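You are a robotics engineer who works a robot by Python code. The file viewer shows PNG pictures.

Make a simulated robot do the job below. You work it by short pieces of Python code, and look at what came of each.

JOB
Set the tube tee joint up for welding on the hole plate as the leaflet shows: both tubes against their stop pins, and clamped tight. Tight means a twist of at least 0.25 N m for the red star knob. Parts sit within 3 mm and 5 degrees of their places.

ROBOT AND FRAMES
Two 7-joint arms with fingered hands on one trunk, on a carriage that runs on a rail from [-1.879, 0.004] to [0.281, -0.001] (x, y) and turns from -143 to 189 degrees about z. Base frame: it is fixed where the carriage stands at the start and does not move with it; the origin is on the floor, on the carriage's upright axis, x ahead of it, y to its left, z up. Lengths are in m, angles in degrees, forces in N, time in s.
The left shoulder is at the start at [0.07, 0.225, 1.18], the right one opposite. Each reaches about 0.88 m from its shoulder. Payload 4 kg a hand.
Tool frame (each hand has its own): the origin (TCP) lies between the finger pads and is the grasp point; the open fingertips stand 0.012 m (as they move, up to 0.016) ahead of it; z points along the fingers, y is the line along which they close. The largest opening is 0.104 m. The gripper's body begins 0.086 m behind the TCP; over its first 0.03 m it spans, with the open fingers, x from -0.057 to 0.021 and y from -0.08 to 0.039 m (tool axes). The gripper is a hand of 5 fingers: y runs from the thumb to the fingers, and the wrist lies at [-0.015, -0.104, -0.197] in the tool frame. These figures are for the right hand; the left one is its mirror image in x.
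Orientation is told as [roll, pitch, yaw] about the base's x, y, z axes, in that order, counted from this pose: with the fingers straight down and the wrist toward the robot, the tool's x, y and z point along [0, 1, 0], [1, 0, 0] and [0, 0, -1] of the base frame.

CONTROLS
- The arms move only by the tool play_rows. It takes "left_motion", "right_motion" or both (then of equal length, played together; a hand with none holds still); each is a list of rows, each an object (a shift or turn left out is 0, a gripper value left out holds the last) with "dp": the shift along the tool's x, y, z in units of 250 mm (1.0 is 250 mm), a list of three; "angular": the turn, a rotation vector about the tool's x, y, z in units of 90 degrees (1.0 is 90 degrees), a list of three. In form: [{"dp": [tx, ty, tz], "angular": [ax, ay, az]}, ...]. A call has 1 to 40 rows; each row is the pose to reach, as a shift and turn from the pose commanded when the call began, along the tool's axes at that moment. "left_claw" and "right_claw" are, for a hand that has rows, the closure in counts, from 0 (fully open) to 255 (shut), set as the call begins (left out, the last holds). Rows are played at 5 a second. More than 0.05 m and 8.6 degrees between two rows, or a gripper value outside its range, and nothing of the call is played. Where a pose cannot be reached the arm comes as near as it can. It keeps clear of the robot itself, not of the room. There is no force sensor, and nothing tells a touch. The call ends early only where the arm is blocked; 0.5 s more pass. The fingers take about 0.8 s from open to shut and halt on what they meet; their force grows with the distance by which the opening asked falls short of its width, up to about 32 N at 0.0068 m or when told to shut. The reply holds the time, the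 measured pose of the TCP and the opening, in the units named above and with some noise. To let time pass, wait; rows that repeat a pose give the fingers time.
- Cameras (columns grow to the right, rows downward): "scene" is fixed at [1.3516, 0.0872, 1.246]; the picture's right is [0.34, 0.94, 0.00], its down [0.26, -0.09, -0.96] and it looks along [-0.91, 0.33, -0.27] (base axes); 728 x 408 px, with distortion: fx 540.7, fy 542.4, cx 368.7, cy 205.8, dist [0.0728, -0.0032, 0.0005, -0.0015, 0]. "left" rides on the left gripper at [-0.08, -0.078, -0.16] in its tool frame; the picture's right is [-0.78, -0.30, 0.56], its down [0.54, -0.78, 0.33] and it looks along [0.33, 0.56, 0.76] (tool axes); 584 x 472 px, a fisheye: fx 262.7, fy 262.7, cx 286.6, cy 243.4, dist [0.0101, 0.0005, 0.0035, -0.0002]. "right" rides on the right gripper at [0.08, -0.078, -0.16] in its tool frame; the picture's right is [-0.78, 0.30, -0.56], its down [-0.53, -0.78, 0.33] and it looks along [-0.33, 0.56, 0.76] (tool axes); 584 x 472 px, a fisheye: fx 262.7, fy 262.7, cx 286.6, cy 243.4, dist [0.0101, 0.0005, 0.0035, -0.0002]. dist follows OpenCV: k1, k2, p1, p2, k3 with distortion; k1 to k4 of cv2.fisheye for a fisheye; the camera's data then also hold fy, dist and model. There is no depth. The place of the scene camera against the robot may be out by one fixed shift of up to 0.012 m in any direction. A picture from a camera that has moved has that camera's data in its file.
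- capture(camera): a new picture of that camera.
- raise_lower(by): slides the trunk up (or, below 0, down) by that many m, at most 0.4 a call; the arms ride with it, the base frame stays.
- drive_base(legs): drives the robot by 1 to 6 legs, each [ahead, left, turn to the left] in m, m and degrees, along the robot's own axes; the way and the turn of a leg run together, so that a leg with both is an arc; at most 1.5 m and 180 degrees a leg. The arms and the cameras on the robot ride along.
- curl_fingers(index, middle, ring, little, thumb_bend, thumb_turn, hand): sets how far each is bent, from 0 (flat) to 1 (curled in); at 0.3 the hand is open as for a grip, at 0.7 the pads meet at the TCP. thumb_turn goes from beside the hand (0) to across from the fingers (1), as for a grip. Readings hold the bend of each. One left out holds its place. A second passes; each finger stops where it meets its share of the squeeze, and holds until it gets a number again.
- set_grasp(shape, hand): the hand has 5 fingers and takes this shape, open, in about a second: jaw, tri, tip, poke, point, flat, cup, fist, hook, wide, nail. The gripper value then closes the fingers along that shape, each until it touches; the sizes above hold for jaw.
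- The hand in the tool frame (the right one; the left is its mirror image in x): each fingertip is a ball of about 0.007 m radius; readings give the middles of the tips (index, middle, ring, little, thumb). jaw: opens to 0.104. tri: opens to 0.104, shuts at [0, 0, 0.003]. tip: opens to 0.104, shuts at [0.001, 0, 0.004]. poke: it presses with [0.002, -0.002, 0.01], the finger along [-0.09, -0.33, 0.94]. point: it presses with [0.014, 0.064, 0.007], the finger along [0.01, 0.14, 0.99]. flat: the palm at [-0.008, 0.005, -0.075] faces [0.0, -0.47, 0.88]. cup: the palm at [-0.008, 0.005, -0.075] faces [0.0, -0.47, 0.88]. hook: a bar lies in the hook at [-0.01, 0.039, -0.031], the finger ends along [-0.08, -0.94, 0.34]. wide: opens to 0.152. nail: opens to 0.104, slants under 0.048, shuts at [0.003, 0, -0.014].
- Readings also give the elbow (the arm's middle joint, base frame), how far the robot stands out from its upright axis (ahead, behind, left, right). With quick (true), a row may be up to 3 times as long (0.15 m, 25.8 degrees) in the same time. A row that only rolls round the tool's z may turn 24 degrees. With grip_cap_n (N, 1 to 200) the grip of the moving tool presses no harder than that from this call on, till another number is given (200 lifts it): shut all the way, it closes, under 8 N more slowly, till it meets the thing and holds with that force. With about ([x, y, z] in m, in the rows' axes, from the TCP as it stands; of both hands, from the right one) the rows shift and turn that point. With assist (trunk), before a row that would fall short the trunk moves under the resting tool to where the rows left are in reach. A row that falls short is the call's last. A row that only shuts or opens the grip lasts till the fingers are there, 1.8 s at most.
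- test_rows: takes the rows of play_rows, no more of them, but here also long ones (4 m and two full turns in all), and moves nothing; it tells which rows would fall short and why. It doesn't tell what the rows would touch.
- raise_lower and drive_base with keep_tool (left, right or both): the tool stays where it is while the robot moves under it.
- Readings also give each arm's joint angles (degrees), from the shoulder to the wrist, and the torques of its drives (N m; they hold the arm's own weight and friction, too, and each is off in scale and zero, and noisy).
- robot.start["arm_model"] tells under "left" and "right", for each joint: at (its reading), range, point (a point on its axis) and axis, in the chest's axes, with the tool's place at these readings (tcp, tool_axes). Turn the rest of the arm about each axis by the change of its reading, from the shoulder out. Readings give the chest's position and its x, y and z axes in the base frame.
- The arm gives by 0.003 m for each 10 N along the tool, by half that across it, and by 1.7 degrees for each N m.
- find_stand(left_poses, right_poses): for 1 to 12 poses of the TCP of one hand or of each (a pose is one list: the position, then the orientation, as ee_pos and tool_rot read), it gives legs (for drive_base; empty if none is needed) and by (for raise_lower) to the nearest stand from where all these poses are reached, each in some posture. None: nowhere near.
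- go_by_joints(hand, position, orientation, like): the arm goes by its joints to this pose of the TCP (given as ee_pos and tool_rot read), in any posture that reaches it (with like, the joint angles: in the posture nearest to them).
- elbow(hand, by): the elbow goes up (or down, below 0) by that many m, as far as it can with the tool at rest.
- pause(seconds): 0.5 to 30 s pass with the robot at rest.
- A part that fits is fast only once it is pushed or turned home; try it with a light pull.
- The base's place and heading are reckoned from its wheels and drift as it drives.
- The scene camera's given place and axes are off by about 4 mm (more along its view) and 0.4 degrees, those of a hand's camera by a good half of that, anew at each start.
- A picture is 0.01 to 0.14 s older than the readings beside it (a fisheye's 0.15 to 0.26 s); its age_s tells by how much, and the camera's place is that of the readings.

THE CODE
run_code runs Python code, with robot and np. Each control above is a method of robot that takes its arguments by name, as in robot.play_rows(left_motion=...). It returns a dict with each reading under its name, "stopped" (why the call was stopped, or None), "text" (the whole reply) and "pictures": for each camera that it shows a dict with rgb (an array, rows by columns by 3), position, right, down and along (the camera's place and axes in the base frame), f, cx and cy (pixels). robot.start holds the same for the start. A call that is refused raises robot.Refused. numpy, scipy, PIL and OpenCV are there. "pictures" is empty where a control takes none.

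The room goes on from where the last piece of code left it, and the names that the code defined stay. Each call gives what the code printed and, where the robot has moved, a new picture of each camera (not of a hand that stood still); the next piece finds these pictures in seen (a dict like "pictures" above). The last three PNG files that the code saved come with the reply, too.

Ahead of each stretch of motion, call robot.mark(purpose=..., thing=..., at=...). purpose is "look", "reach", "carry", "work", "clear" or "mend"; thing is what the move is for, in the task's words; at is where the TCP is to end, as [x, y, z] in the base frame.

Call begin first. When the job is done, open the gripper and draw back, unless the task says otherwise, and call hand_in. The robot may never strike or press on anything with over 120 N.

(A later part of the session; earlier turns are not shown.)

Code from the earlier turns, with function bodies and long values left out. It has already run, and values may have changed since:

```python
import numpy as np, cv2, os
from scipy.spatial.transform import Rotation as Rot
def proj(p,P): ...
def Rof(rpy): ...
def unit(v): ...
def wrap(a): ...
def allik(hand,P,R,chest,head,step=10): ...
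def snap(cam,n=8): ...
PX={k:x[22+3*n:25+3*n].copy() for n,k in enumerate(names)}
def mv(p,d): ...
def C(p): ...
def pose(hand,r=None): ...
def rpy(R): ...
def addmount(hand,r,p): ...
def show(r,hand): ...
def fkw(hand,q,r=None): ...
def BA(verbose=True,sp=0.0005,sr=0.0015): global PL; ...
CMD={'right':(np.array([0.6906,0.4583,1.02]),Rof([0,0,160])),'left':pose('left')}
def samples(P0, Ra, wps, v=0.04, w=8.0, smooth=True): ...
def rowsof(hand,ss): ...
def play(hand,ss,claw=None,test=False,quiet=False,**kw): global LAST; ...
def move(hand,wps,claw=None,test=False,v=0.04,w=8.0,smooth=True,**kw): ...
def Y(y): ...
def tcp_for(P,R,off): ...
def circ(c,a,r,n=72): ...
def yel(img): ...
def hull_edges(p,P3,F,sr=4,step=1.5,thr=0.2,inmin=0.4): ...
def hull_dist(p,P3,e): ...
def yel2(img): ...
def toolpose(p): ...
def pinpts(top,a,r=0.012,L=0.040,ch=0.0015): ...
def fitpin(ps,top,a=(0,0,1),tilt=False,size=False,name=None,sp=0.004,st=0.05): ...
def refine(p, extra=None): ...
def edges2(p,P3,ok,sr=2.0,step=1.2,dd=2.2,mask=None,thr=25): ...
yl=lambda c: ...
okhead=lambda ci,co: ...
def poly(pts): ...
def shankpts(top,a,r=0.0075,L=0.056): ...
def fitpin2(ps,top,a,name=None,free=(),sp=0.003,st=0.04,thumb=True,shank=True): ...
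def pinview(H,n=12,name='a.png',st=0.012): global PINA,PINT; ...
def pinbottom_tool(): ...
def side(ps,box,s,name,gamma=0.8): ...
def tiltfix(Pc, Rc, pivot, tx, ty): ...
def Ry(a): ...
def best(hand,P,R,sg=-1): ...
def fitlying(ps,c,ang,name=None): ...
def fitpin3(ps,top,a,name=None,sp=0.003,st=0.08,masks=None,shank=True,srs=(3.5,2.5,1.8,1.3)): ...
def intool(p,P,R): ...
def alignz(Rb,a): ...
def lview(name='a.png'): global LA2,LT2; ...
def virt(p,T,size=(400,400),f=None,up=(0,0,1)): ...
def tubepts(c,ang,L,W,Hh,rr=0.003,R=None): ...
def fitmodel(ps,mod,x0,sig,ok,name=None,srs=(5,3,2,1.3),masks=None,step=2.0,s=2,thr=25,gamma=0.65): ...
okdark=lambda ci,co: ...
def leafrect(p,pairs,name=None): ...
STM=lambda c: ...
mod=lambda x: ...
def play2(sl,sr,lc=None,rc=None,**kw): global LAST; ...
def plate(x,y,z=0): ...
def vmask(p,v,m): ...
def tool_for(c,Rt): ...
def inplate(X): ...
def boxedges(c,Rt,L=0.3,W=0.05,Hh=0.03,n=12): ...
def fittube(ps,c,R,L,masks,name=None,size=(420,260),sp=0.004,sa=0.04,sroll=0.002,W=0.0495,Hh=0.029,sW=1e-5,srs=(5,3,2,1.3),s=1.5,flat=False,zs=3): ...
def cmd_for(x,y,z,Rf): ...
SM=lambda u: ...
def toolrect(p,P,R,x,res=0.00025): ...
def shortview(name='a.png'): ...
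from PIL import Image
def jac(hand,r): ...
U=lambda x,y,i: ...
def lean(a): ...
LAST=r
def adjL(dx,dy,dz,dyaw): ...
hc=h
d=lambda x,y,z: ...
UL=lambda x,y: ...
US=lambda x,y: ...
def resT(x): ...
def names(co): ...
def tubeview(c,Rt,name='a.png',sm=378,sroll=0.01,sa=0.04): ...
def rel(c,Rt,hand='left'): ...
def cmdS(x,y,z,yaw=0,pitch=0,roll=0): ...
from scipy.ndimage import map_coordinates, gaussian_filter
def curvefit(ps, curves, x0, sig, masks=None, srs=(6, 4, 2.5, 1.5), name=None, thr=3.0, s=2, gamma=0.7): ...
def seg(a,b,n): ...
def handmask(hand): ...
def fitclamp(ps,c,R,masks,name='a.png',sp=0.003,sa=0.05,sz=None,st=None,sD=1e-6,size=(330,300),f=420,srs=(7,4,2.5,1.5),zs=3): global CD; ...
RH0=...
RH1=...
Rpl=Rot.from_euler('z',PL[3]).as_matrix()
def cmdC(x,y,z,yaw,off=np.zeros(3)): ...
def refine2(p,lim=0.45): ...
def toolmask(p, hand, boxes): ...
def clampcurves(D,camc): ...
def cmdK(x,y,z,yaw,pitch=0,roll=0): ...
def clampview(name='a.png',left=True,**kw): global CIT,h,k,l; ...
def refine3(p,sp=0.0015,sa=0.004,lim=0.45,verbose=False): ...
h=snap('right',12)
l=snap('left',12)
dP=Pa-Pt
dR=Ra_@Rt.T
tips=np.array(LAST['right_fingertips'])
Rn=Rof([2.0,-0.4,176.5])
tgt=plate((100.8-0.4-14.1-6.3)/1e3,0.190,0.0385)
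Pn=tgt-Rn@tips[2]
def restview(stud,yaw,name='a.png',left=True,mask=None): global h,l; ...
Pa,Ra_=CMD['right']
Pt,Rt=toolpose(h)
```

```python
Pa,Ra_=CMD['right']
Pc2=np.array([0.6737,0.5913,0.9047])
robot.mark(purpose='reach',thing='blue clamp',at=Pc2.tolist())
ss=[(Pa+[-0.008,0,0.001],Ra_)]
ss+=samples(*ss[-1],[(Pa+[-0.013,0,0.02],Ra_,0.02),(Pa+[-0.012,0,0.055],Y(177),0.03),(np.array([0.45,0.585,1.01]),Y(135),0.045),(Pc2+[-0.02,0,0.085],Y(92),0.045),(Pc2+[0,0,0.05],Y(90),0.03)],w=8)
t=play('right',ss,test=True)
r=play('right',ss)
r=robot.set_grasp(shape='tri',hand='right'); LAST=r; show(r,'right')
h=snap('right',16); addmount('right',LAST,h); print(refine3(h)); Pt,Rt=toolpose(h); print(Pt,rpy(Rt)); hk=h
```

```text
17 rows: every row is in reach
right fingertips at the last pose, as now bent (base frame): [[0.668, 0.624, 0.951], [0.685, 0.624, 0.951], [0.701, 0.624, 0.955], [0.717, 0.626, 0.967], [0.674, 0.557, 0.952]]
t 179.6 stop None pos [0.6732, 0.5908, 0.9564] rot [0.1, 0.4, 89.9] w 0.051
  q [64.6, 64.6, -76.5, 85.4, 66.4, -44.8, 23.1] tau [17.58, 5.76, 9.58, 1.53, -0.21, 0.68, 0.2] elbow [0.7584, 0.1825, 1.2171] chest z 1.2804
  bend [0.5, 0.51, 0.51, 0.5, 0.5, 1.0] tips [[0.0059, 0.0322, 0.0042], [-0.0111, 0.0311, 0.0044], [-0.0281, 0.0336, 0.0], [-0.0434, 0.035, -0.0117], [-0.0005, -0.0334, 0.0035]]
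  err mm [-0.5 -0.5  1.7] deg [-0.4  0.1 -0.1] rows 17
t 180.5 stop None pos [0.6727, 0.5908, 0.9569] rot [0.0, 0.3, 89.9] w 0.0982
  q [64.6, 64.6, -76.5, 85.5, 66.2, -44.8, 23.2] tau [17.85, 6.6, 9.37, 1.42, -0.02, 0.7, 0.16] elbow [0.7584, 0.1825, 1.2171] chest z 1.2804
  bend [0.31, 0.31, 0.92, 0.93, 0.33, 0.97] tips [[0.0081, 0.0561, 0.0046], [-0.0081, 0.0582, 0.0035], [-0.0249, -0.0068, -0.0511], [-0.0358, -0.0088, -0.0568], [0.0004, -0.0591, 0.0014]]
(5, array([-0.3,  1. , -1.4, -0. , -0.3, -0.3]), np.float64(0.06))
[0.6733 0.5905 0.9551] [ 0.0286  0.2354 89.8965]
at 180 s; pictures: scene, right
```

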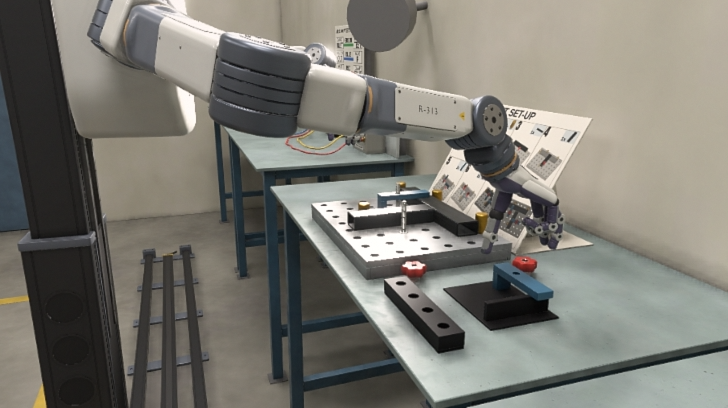

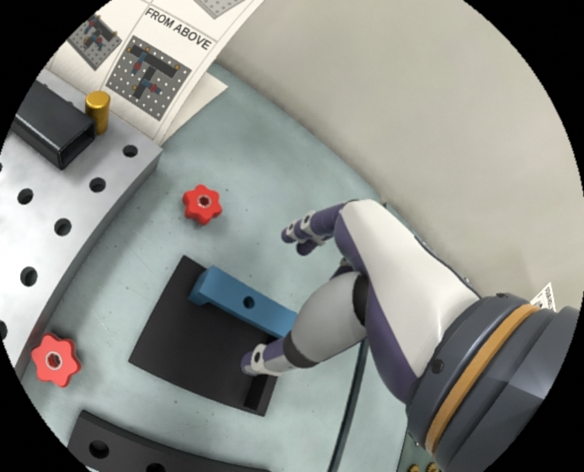

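```python
RHT=poly([(238,350),(245,376),(300,368),(400,330),(400,190),(330,195),(280,222),(278,246),(305,260),(335,262),(290,325)])
c2_,R2_,_=fitclamp([C(h)],np.array([0.6719,0.5914,0.9066]),np.eye(3),[RHT],'a.png',sz=1e-4,st=1e-4,srs=(4,2.5,1.5)); print(c2_,Rot.from_matrix(R2_).as_euler('xyz',degrees=True))
Pc2=np.array([0.6750,0.5916,0.9048])
r=move('right',[(Pc2,Y(90))],claw=130,v=0.012)
r=play('right',[(Pc2,Y(90))]*9,claw=255)
h=snap('right',12); addmount('right',LAST,h); print(refine3(h)); Pt,Rt=toolpose(h); print(Pt,rpy(Rt))
c1,R1c,_=fitclamp([C(h)],np.array([0.6719,0.5914,0.9066]),np.eye(3),[RH1],'a.png',sz=5e-4,srs=(6,4,2.5,1.5)); print(c1,Rot.from_matrix(R1c).as_euler('xyz',degrees=True),Rt.T@(c1-Pt))
CIT=(Rt.T@(c1-Pt),Rt.T@R1c)
```

```text
[0.6719 0.5913 0.9066] [ 0.     -0.     -0.2872]
t 182.2 stop None pos [0.6729, 0.5924, 0.9044] rot [0.1, 0.3, 89.9] w 0.0491
  q [59.8, 61.8, -77.3, 81.0, 63.9, -39.0, 23.5] tau [17.81, 7.51, 8.87, 2.01, -0.22, 0.65, 0.27] elbow [0.7484, 0.1845, 1.1933] chest z 1.2804
  bend [0.51, 0.5, 0.95, 0.96, 0.53, 1.0] tips [[0.008, 0.0322, 0.0031], [-0.0093, 0.0319, 0.0045], [-0.0253, -0.0071, -0.0545], [-0.0362, -0.0081, -0.0616], [-0.0003, -0.0333, 0.0026]]
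  err mm [-2.1  0.8 -0.4] deg [-0.3  0.1 -0.1] rows 6
t 185.0 stop None pos [0.6733, 0.5924, 0.9042] rot [0.1, 0.3, 89.9] w 0.0199
  q [59.8, 61.8, -77.3, 81.0, 63.8, -39.0, 23.6] tau [18.38, 5.92, 9.14, 2.09, 0.05, 0.81, 0.27] elbow [0.7484, 0.1845, 1.1933] chest z 1.2804
  bend [0.62, 0.62, 1.0, 1.0, 0.61, 1.0] tips [[0.008, 0.0172, 0.0034], [-0.0062, 0.0177, 0.0026], [-0.025, -0.0069, -0.065], [-0.0368, -0.0062, -0.0706], [-0.0002, -0.0179, 0.0022]]
  err mm [-1.7  0.8 -0.6] deg [-0.3  0.1 -0.1] rows 9
(3, array([ 0.4,  0.3, -0.8, -0.9, -1.1, -0.7]), np.float64(0.04))
[0.6741 0.5914 0.9035] [-0.0528  0.2487 89.8301]
[0.6719 0.5914 0.9064] [0.287  0.0243 0.6767] [ 0.0022 -0.     -0.0029]
at 185 s; pictures: scene, right, a.png
```

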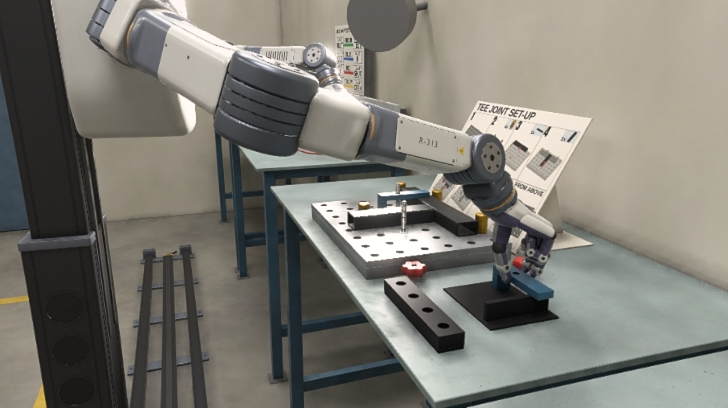

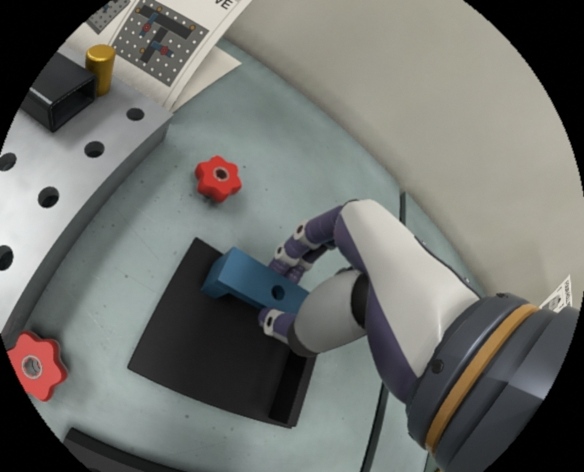

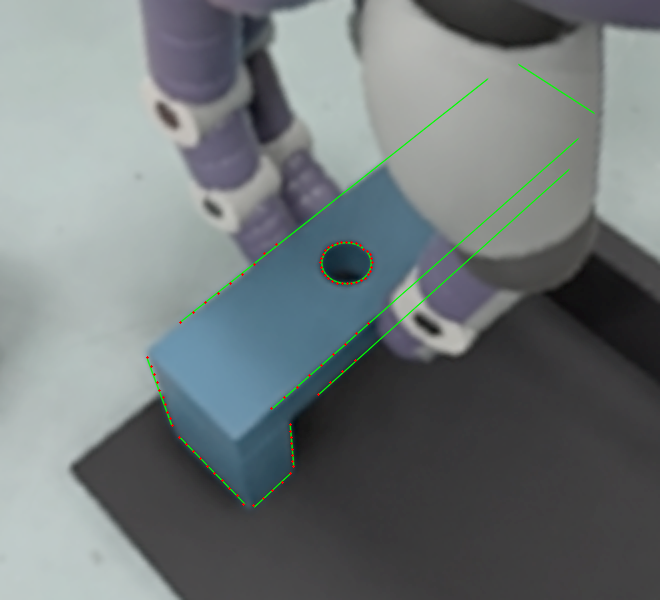

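```python
Pa,Ra_=CMD['right']
Ph,Rh=cmdC(250,100,84,180)
wps=[(Pa+[0,0,0.025],Y(90),0.012),(Pa+[-0.03,-0.005,0.09],Y(110),0.035),(np.array([0.53,0.55,1.02]),Y(180),0.045),(Ph+[0.01,0,0.035],Y(262),0.045),(Ph,Rh,0.014)]
ss=samples(*CMD['right'],wps,0.04,8.3)
print(len(ss),Ph,rpy(Rh))
t=play('right',ss+[(Ph-[0,0,0.02],Rh),(Ph-[0,0,0.045],Rh)],test=True)
ch=np.array(LAST['chest position']); hd=LAST['robot x, y, heading'][2]
for P_,R_ in ((Ph,Rh),(Ph-[0,0,0.045],Rh)):
    o=sorted([a for a in allik('right',P_,R_,ch,hd) if a[1][5]<0],key=lambda a:-a[0])[:4]
    for a in o: print(round(a[0]),a[1].round(),a[2].round(2))
```

```text
28 [0.3947 0.5123 0.9776] [ -0.0813   0.5353 -91.002 ]
30 rows: every row is in reach
right fingertips at the last pose, as now bent (base frame): [[0.403, 0.494, 0.928], [0.389, 0.494, 0.929], [0.37, 0.518, 0.998], [0.358, 0.518, 1.003], [0.395, 0.53, 0.93]]
21 [  98.   15. -126.   66.  135.  -93. -146.] [0.55 0.38 1.31]
18 [  93.   18. -116.   66.  127.  -97. -142.] [0.56 0.37 1.29]
13 [  88.   20. -106.   66.  119. -102. -139.] [0.57 0.37 1.26]
12 [ 102.   12. -135.   66.  143.  -89. -150.] [0.53 0.38 1.34]
21 [  88.   16. -117.   62.  125.  -94. -144.] [0.55 0.38 1.26]
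21 [  93.   14. -126.   62.  133.  -90. -147.] [0.54 0.38 1.28]
16 [  83.   18. -106.   62.  116.  -99. -141.] [0.56 0.37 1.24]
11 [  78.   19.  -96.   62.  108. -104. -139.] [0.57 0.36 1.21]
at 185 s; pictures: scene
```

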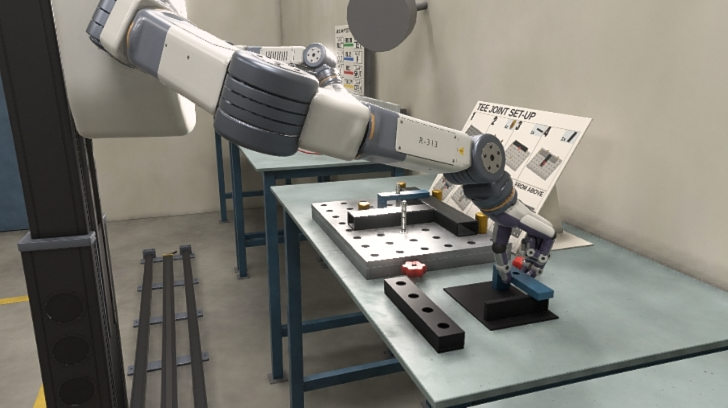

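```python
robot.mark(purpose='carry',thing='blue clamp',at=[0.3947,0.5123,0.9356])
r=move('right',[(Pa+[0,0,0.03],Y(90))],v=0.012)
c1,R1c=clampview(left=False)
```

```text
t 186.5 stop None pos [0.6758, 0.5934, 0.9345] rot [0.1, 0.4, 89.9] w 0.0198
  q [62.0, 63.4, -75.9, 83.3, 65.4, -42.6, 22.6] tau [21.17, 8.13, 11.56, 2.85, -0.16, 0.95, 0.33] elbow [0.7536, 0.1835, 1.203] chest z 1.2802
  bend [0.61, 0.63, 1.0, 1.0, 0.61, 1.0] tips [[0.0076, 0.0189, 0.0038], [-0.0113, 0.0173, 0.002], [-0.0257, -0.0047, -0.0662], [-0.0373, -0.0047, -0.0714], [0.0012, -0.0177, 0.0033]]
  err mm [ 0.8  1.8 -0.3] deg [-0.4  0.1 -0.1] rows 5
(3, array([-0.3,  0.2, -1.6, -1.2, -0.6,  1.3]), np.float64(0.08))
tool [0.6753 0.5924 0.933 ] [ 0.0023  0.4057 89.9421] cmd [0.675  0.5916 0.9348] [ 0.  0. 90.]
clamp [527.2586 181.4426  37.9784] [-0.1883 -0.0949 -0.5448] in tool [ 0.9696  0.5488 -1.4637] [ 0.2174 -0.0927 -0.6429]
at 186 s; pictures: scene, right, a.png
```

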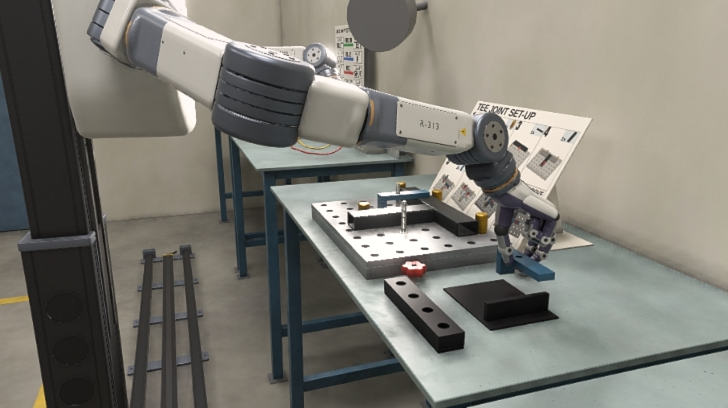

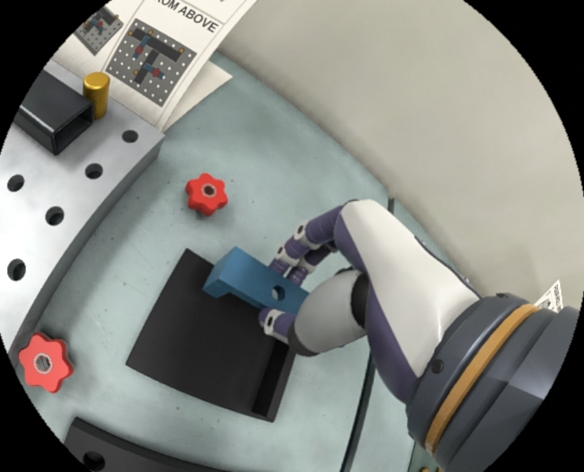

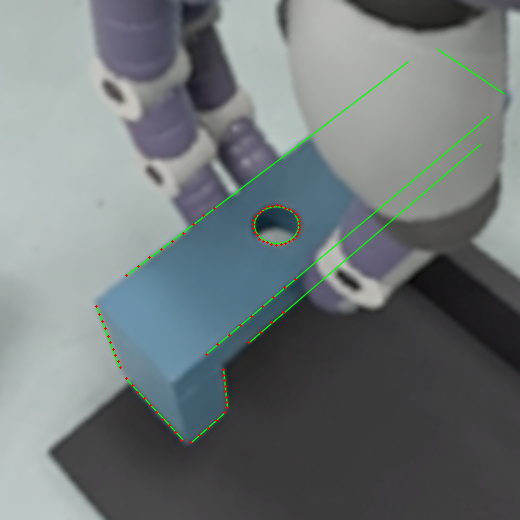

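```python
hk2=h
CIT=(np.array([0.0016,0.0002,-0.0024]),CIT[1])
Pa,Ra_=CMD['right']
Ph,Rh=cmdC(250,100,84.5,180)
wps=[(Pa+[-0.02,-0.003,0.06],Y(108),0.035),(np.array([0.53,0.55,1.02]),Y(180),0.045),(Ph+[0.01,0,0.035],Y(262),0.045),(Ph+[0,0,0.003],Rh,0.014),(Ph,Rh,0.003)]
r=move('right',wps,w=8.3)
c1,R1c=clampview(left=False)
l=snap('left',12); k=snap('scene',8); refine3(l)
Pt,Rt=toolpose(h)
FBT=[((-17,12,-60),(17,42,11)),((-10,-38,-60),(10,-12,11))]
c,R,_=fitclamp([C(h),C(l),C(k)],c1,R1c,[RH1,toolmask(C(l),'right',FBT),toolmask(C(k),'right',FBT)],'a.png',size=(260,260),srs=(4,3,2,1.5),f=380)
print(inplate(c),Rot.from_matrix(Rpl.T@R).as_euler('xyz',degrees=True),'underside',inplate(c-0.012*R[:,2]),Rt.T@(c-Pt))
```

```text
t 192.2 stop None pos [0.3933, 0.5128, 0.9775] rot [0.0, 0.0, -89.7] w 0.0189
  q [82.6, 20.3, -96.2, 65.0, 111.7, -107.2, -137.7] tau [26.23, 0.34, 8.86, 1.04, 1.09, -0.65, 0.37] elbow [0.5699, 0.3689, 1.2363] chest z 1.2805
  bend [0.61, 0.63, 1.0, 1.0, 0.61, 1.0] tips [[0.008, 0.0183, 0.0041], [-0.0102, 0.0173, 0.0026], [-0.0257, -0.0047, -0.0662], [-0.0373, -0.0047, -0.0714], [0.0018, -0.0182, 0.0032]]
  err mm [-2.   0.4 -1.1] deg [-0.22  0.09 -0.19] rows 26
(12, array([ 0.4, -1.1, -0.7,  1.4,  1.2,  0.1]), np.float64(0.12))
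tool [0.3954 0.5134 0.9773] [ -0.0015   0.0676 -89.6998] cmd [0.3953 0.5124 0.9786] [  0.0951   0.2163 -89.5124]
clamp [250.3269 100.8305  81.8851] [  0.3797  -1.2447 175.849 ] in tool [ 1.8254  0.3448 -1.0148] [ 0.447  -1.2378 -4.6081]
[250.87   101.3915  83.1354] [  0.3704  -1.7424 175.5467] underside [250.5002 101.3425  71.1412] [ 0.0024 -0.0002 -0.0023]
at 192 s; pictures: scene, right, a.png
```

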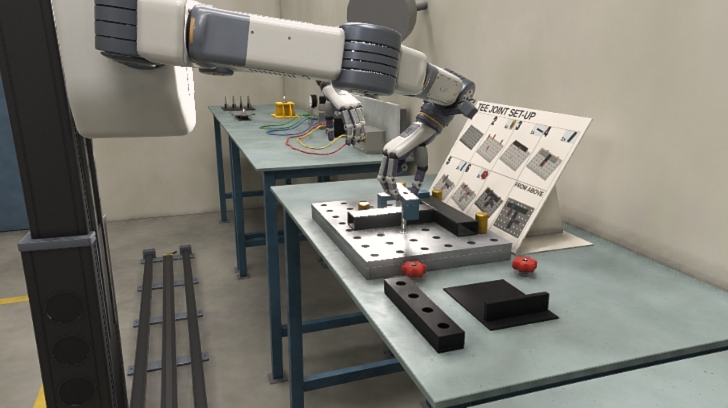

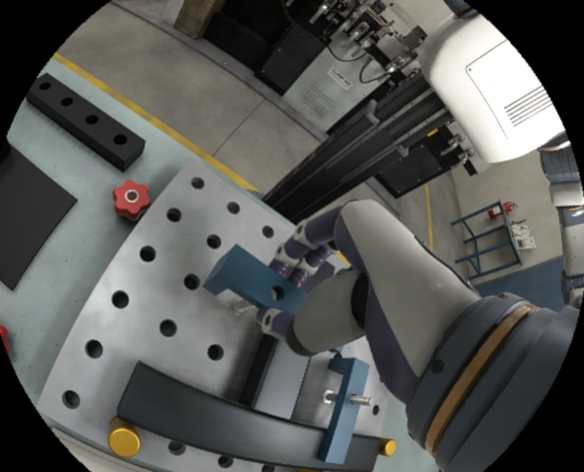

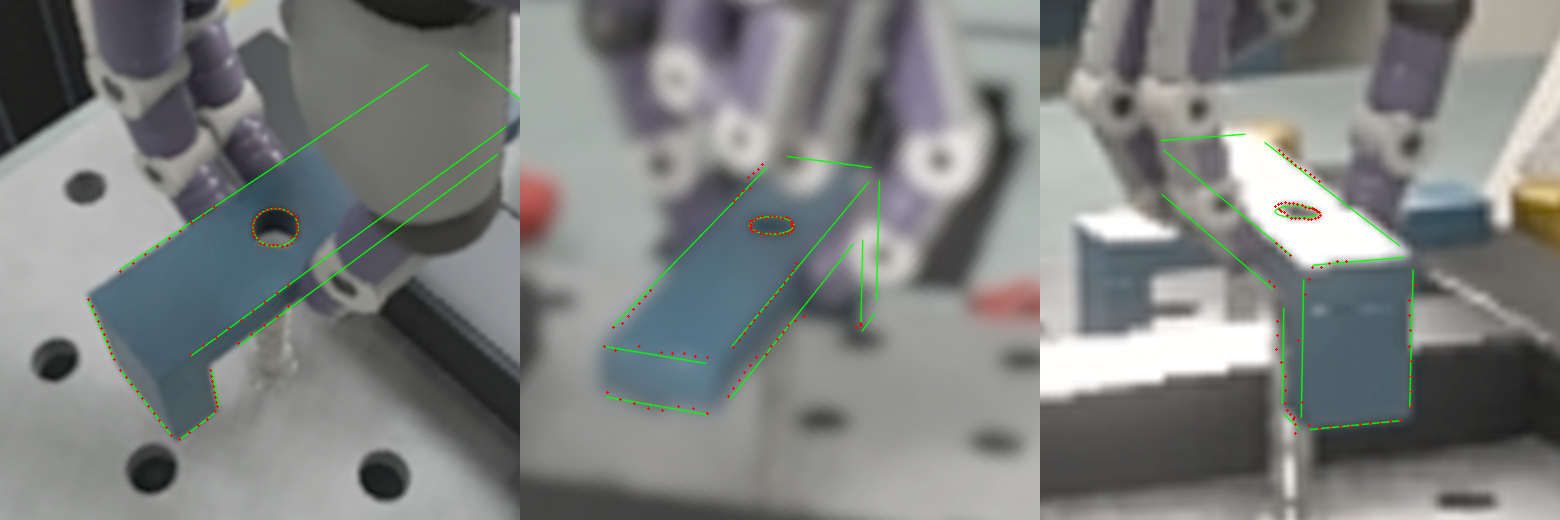

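```python
cm=plate(0.2507,0.1012,0.0828); Rm=Rpl@Rot.from_euler('xyz',[0.37,-1.5,175.7],degrees=True).as_matrix()
RELR=rel(cm,Rm,'right'); CIT=(Rt.T@(cm-Pt),Rt.T@Rm)
ss=[cmdK(250.1,100.2,81.5,178,-0.7),cmdK(250,100,79,180),cmdK(250,100,75.5,180),cmdK(250,100,72,180),cmdK(250,100,71,180)]
t=play('right',ss+[cmdK(250,100,55,180),cmdK(250,100,41,182)],test=True)
r=play('right',ss)
c1,R1c=clampview()
```

```text
7 rows: every row is in reach
right fingertips at the last pose, as now bent (base frame): [[0.405, 0.494, 0.933], [0.387, 0.493, 0.933], [0.368, 0.512, 1.002], [0.356, 0.511, 1.007], [0.395, 0.53, 0.934]]
t 193.5 stop None pos [0.3947, 0.5112, 0.9666] rot [1.9, 0.5, -85.1] w 0.0188
  q [82.5, 18.9, -98.3, 65.5, 109.4, -107.1, -140.1] tau [25.73, -0.44, 7.89, 1.18, 0.76, -0.6, 0.27] elbow [0.5649, 0.3709, 1.2377] chest z 1.281
  bend [0.62, 0.62, 1.0, 1.0, 0.61, 1.0] tips [[0.008, 0.0183, 0.0041], [-0.0102, 0.0175, 0.0042], [-0.0257, -0.0047, -0.0662], [-0.0373, -0.0047, -0.0714], [-0.0007, -0.0184, 0.0029]]
  err mm [ 0.   0.1 -0.1] deg [ 0.07 -0.27  0.11] rows 5
(10, array([ 1.9, -0.1, -0.1,  2.1, -1. , -0.4]), np.float64(0.08))
tool [0.395  0.5116 0.9662] [  1.849    0.477  -85.2602] cmd [0.3947 0.5111 0.9667] [  1.6215   0.4557 -85.2083]
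clamp [249.2359  99.6155  72.0281] [  -0.7584    1.092  -177.4219] in tool [ 1.253  -0.2262 -2.2505] [-0.2072 -0.7362 -2.3076]
at 194 s; pictures: scene, right, a.png
```

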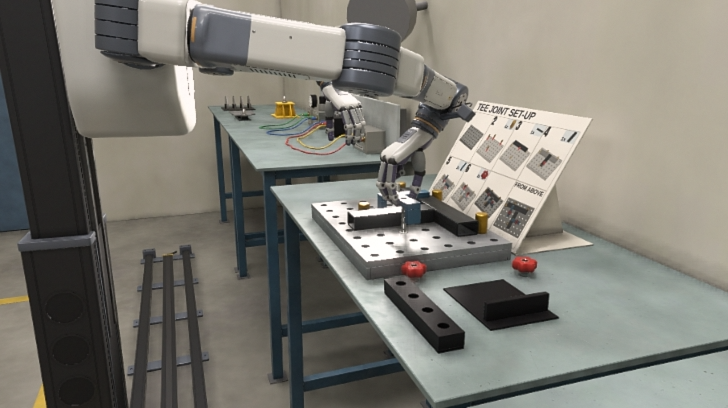

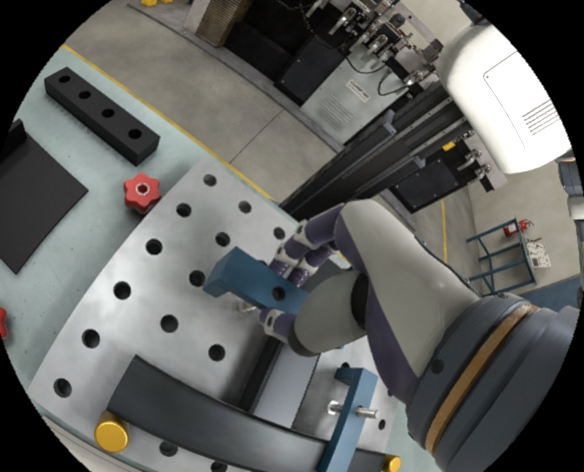

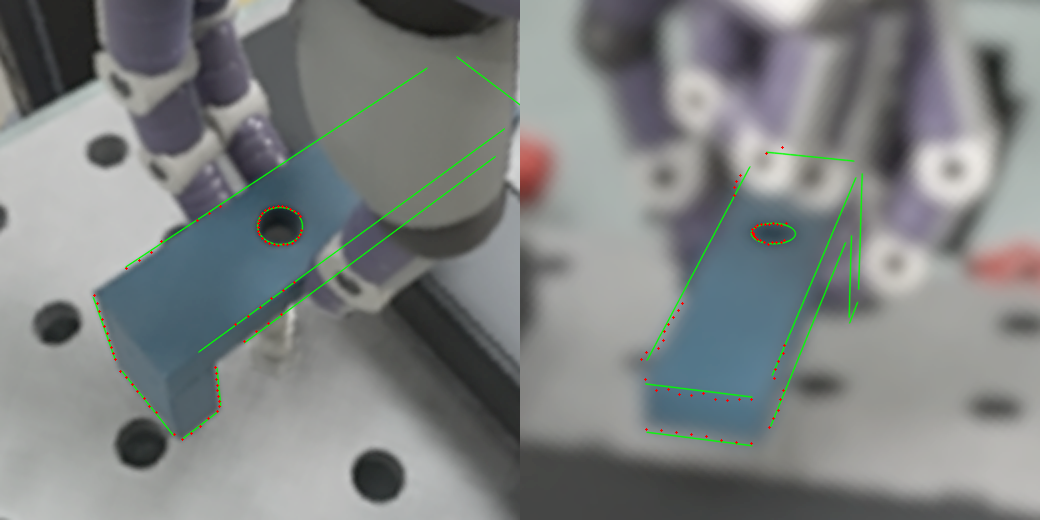

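```python
RELR=rel(plate(0.2496,0.0998,0.0714),Rpl@Rot.from_euler('xyz',[-0.4,0.8,182.5],degrees=True).as_matrix(),'right')
r=play('right',[cmdK(250,100,z,y,p) for z,y,p in ((66,181.7,0.4),(60,180.8,0),(54,180.3,0),(48,180.3,0),(44,180.3,0),(42,180.3,0),(41.5,180.3,0))])
c1,R1c=clampview()
```

```text
t 195.1 stop None pos [0.3953, 0.5109, 0.9373] rot [0.9, 0.0, -87.5] w 0.019
  q [79.3, 18.2, -98.1, 62.1, 108.2, -105.0, -141.3] tau [24.95, -1.94, 8.06, 0.67, 1.21, -0.46, 0.16] elbow [0.559, 0.3669, 1.2149] chest z 1.2811
  bend [0.62, 0.62, 1.0, 1.0, 0.62, 1.0] tips [[0.008, 0.0183, 0.0041], [-0.0123, 0.0181, 0.0039], [-0.0257, -0.0047, -0.0662], [-0.0373, -0.0047, -0.0714], [-0.0015, -0.0187, 0.0028]]
  err mm [ 0.3 -0.4  0.5] deg [-0.09 -0.1  -0.09] rows 7
(9, array([ 0.9, -0.5, -0.5,  0.7,  0. ,  2.3]), np.float64(0.07))
tool [0.3958 0.5117 0.9366] [  0.8809   0.0125 -87.3705] cmd [0.395  0.5113 0.9368] [  0.8051   0.0901 -87.415 ]
clamp [248.5002  99.6808  42.5951] [  -0.5398    0.8245 -176.9931] in tool [-0.394  -0.2737 -2.4273] [-0.5307 -0.0565  0.2223]
at 195 s; pictures: scene, right, a.png
```

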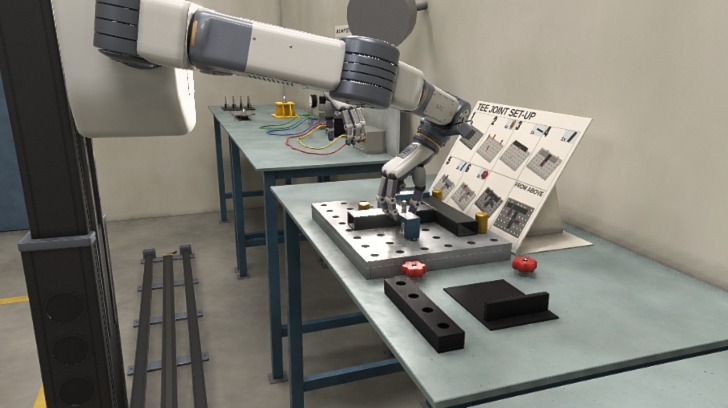

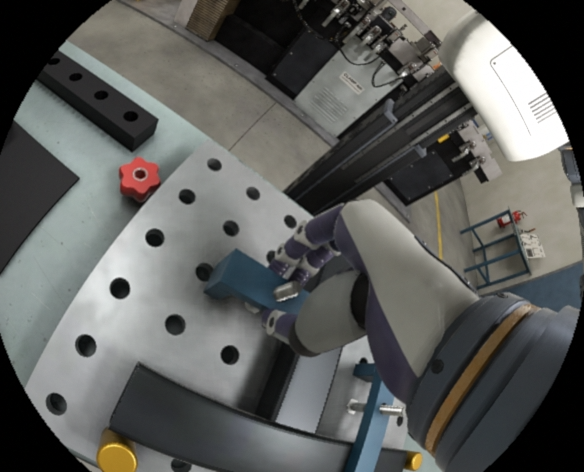

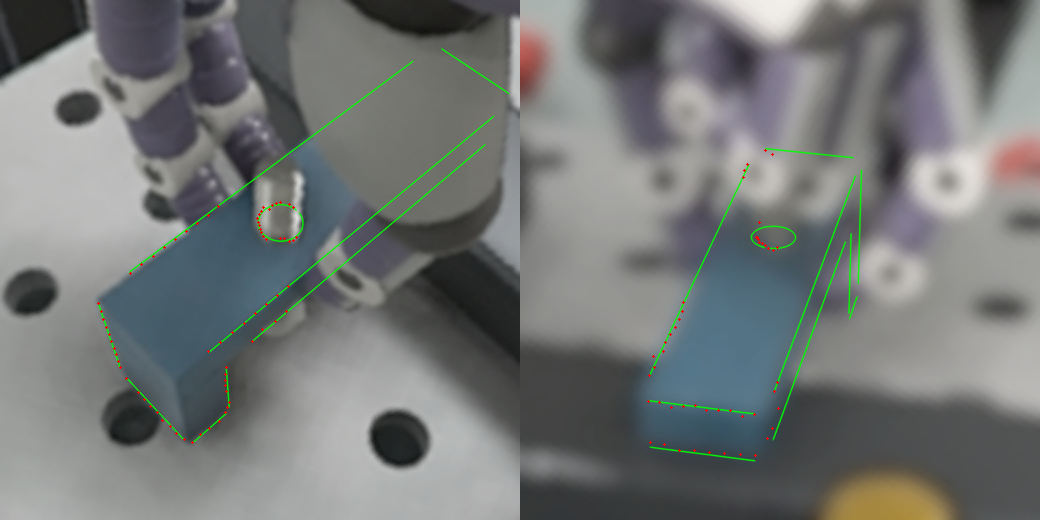

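```python
RELR=rel(plate(0.2486,0.0997,0.0415),Rpl@Rot.from_euler('xyz',[0,0,183.0],degrees=True).as_matrix(),'right')
r=play('right',[cmdK(250,100,42,180.5),cmdK(250.2,100,41.8,180)])
c1,R1c=clampview()
```

```text
t 195.8 stop None pos [0.3966, 0.5127, 0.9365] rot [0.8, -0.1, -90.2] w 0.019
  q [78.9, 18.8, -97.5, 61.8, 109.0, -104.6, -139.4] tau [24.73, -0.59, 7.8, 1.28, 0.98, -0.54, 0.33] elbow [0.5632, 0.3654, 1.2152] chest z 1.281
  bend [0.62, 0.62, 1.0, 1.0, 0.62, 1.0] tips [[0.008, 0.0183, 0.0041], [-0.0123, 0.0181, 0.0039], [-0.0257, -0.0047, -0.0662], [-0.0373, -0.0047, -0.0714], [-0.0015, -0.0187, 0.0028]]
  err mm [ 0.   1.  -0.6] deg [-0.19  0.01  0.21] rows 2
(9, array([ 0.3,  0.9, -0.7,  1.3,  0.7,  6.9]), np.float64(0.07))
tool [0.3963 0.5123 0.9359] [  0.8269  -0.0454 -89.8279] cmd [0.3966 0.5117 0.9371] [  0.8051   0.0901 -90.415 ]
clamp [249.1579 100.2479  41.0472] [  -0.5289   -0.0712 -179.6224] in tool [-0.2799 -0.168  -1.5943] [-0.575  -0.8981  0.0502]
at 196 s; pictures: scene, a.png
```

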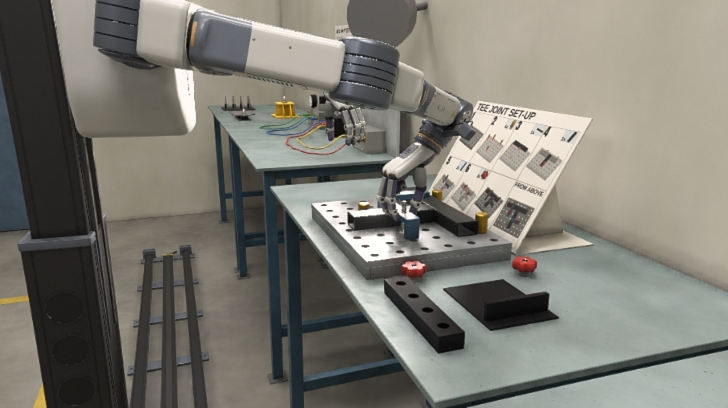

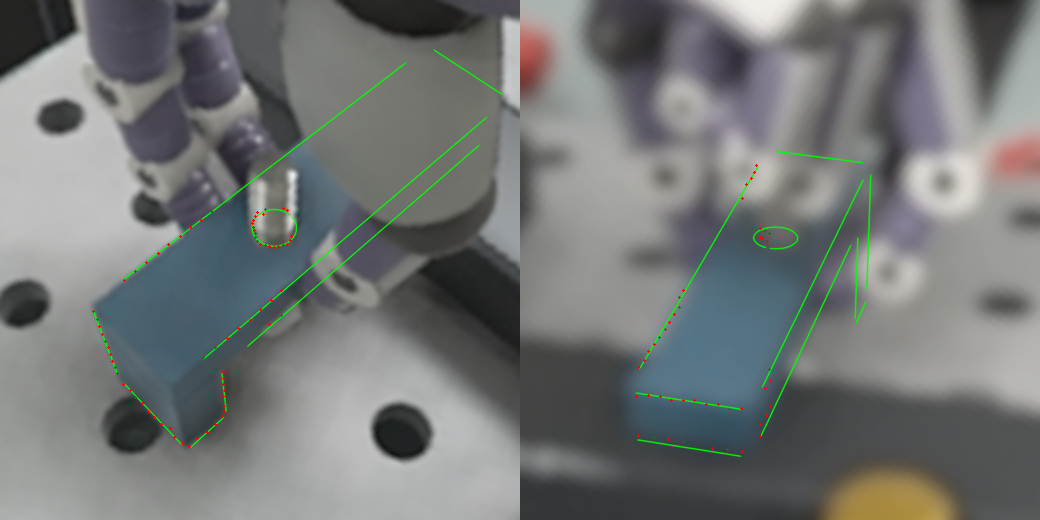

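```python
robot.mark(purpose='clear',thing='blue clamp',at=[0.397,0.512,1.0])
Pa,Ra_=CMD['right']
r=play('right',[(Pa+[0,-0.0004,0.0003],Ra_)]*3,claw=115)
c1,R1c=restview((0.25,0.1),180,mask=RHT)
k=snap('scene',16); hp=h
ims=[]
for p,T in ((hk2,PX['knob1']),(hp,PX['knob1']),(k,PX['knob1']),(hk2,PX['knob2']),(hk,PX['knob2']),(k,PX['knob2'])):
    T=np.array(T)-[0,0,0.01]; v_=virt(C(p),T,(420,420),f=420/0.07*np.linalg.norm(C(p)['position']-T)); ims.append((255*(v_['rgb']/255.)**0.75).astype(np.uint8))
Image.fromarray(np.vstack([np.hstack(ims[:3]),np.hstack(ims[3:])])).save('b.png')
```

```text
t 197.3 stop None pos [0.3966, 0.5127, 0.9366] rot [0.9, -0.1, -90.3] w 0.0576
  q [78.9, 18.7, -97.5, 61.7, 109.0, -104.6, -139.5] tau [24.03, -0.34, 6.57, 0.88, 0.55, -0.39, 0.22] elbow [0.5632, 0.3654, 1.2152] chest z 1.281
  bend [0.48, 0.48, 0.96, 0.97, 0.47, 1.0] tips [[0.0094, 0.0358, 0.0041], [-0.0087, 0.0351, 0.0035], [-0.0244, -0.0078, -0.0572], [-0.0373, -0.0083, -0.0643], [0.0, -0.037, 0.0032]]
  err mm [ 0.   1.4 -0.8] deg [-0.19 -0.09  0.11] rows 3
(9, array([ 0.9,  0.2, -0.8,  0.7, -0.3, -0.6]), np.float64(0.08))
clamp [249.7847 100.2358  41.6268] [   0.0502    0.0162 -179.5462]
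at 197 s; pictures: scene, right, a.png, b.png
```

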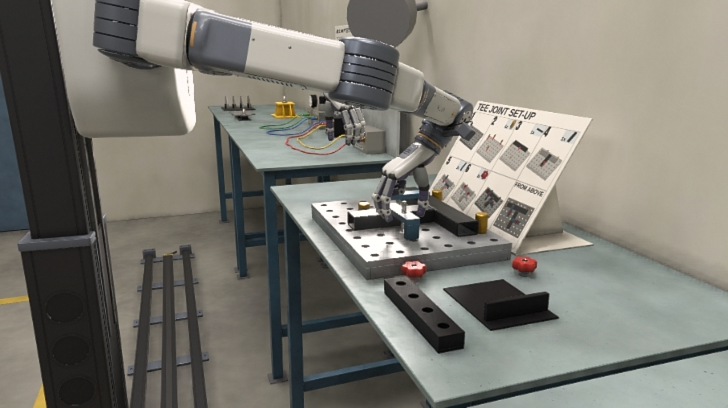

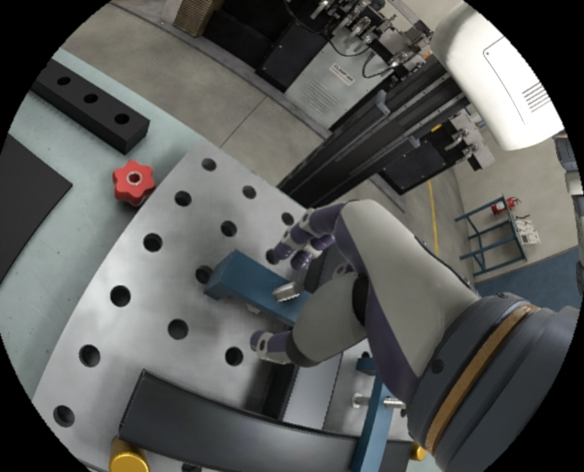

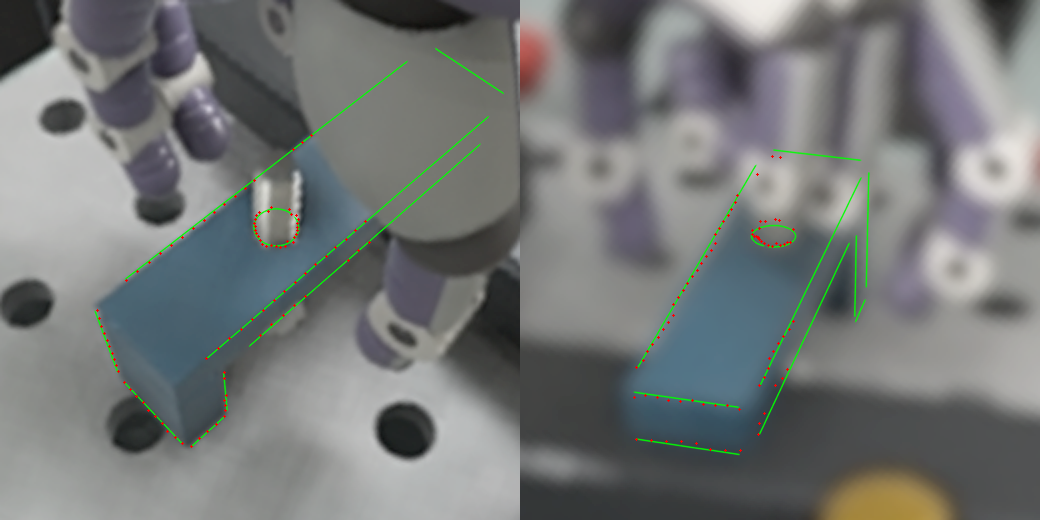

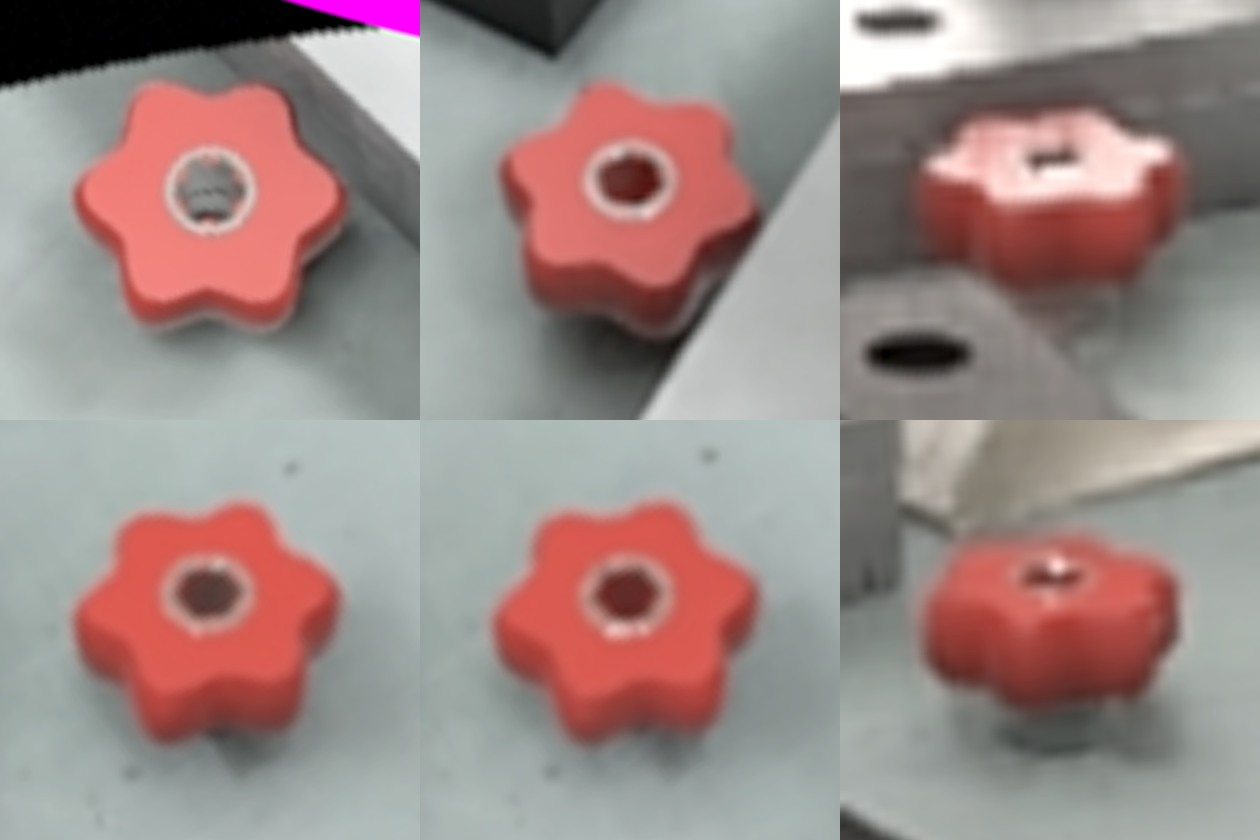

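```python
KD=np.array([0.0195,0.0025,0.015,0.0072,0.0052,0.0008])  # mean radius, lobe amplitude, head thickness, ring outer, ring inner, top bevel
TH=np.linspace(0,2*np.pi,97)[:-1]
def star(D,z,dr=0): r=D[0]+dr+D[1]*np.cos(6*TH); return np.c_[r*np.cos(TH),r*np.sin(TH),np.full(len(TH),z)]
def runs(m):
    idx=np.where(m)[0]
    if len(idx)==len(m): return [idx]
    s=np.where(~m)[0][0]; order=np.roll(np.arange(len(m)),-s); out=[];cur=[]
    for i in order:
        if m[i]: cur.append(i)
        elif cur: out.append(np.array(cur)); cur=[]
    if cur: out.append(np.array(cur))
    return [o for o in out if len(o)>=3]
def knobvis(D,camc):
    # which samples of the top and bottom outline lie on the silhouette
    top=star(D,0); bot=star(D,-D[2]); p=dict(position=camc); z=unit(-camc); x=unit(np.cross(z,[0.01,0.02,1])); y=np.cross(z,x)
    pr=lambda Q:np.c_[(Q-camc)@x,(Q-camc)@y]/((Q-camc)@z)[:,None]*np.linalg.norm(camc)*1e4+400
    m=np.zeros((800,800),np.uint8)
    for zz in np.linspace(0,-D[2],30): cv2.fillPoly(m,[np.round(pr(star(D,zz))).astype(np.int32)],1)
    dt=cv2.distanceTransform(m,cv2.DIST_L2,3); f=lambda Q:dt[tuple(np.round(pr(Q)[:,::-1]).astype(int).T)]<2.1
    return runs(f(top)),runs(f(bot))
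def fitknob(ps,c,R,masks,name='a.png',sp=0.003,sz=None,st=1e-5,sa=0.3,sD=1e-6,size=(170,170),srs=(7,4,2.5,1.5),D=None,rings=True):
    D=KD if D is None else D; T=c-R[:,2]*0.007; vs=[]
    for p in ps:
        dist=np.linalg.norm(p['position']-T); ff=dist/0.00042
        v=virt(p,T,size,f=ff); v['srs']=max(1,ff/p['f']/1.8); v['wt']=1/v['srs']; v['thr']=1/v['srs']; vs.append(v)
    ms=[None if m is None else vmask(p,v,m) for p,v,m in zip(ps,vs,masks)]
    x=np.r_[c,0,0,0,D]; Rb=R; sig=[sp,sp,sz or sp,st,st,sa]+[sD]*6
    for ss_ in (srs[:2],srs[2:]):
        cc=[Rb.T@(p['position']-x[:3]) for p in ps]; vis=[knobvis(x[6:],q) for q in cc]
        def cur(x,i):
            Rx=Rb@Rot.from_rotvec(x[3:6]).as_matrix(); d=x[6:]; cs=[star(d,-d[5])[j] for j in vis[i][0]]+[star(d,-d[2]+d[5])[j] for j in vis[i][1]]
            if rings and cc[i][2]/np.linalg.norm(cc[i])>0.55: cs+=[np.c_[rr*np.cos(TH[::4]),rr*np.sin(TH[::4]),0*TH[::4]] for rr in d[3:4]]
            return [x[:3]+q@Rx.T for q in cs]
        x=curvefit(vs,cur,x,sig,ms,name=name,srs=ss_,s=2.5)
        Rb=Rb@Rot.from_rotvec(x[3:6]).as_matrix(); x[3:6]=0
    if sD>1e-4: print('dims',x[6:]*1000)
    return x[:3],Rb,x[6:]
def phase(p,c):
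    rr=0.0195; th=np.linspace(0,2*np.pi,180,endpoint=False); uv=proj(p,c+np.c_[rr*np.cos(th),rr*np.sin(th),0*th])
    im=p['rgb'].astype(float); red=map_coordinates(im[...,0]-im[...,1],[uv[:,1],uv[:,0]],order=1)
    return np.degrees(np.angle((red*np.exp(6j*th)).sum())/6)
Rz=lambda a:Rot.from_euler('z',a,degrees=True).as_matrix()
KN={}
for nm,ps in (('knob1',[hk2,hc,hp,k]),('knob2',[hk2,hk,hc,k])):
    c=np.array(PX[nm]); ph=phase(C(ps[0]),c); print(nm,c,ph)
    c,R,D_=fitknob([C(p) for p in ps[:3]]+[C(k)],c,Rz(ph),[None]*4,'a.png' if nm=='knob1' else 'b.png',sD=0.001,size=(150,150))
    print(c,Rot.from_matrix(R).as_euler('xyz',degrees=True)); KN[nm]=(c,R,D_)
```

```text
knob1 [0.547  0.4671 0.8891] 16.172234476718945
dims [18.3705  1.9108 17.3927  5.2153  5.2     0.6184]
[0.5469 0.4674 0.8888] [ 0.     -0.     15.8422]
knob2 [0.5912 0.667  0.889 ] 9.56864132861873
dims [18.9147  2.1753 16.1424  4.8631  5.2     1.5764]
[0.5908 0.668  0.8879] [0.    0.    9.807]
at 197 s; pictures: a.png, b.png
```

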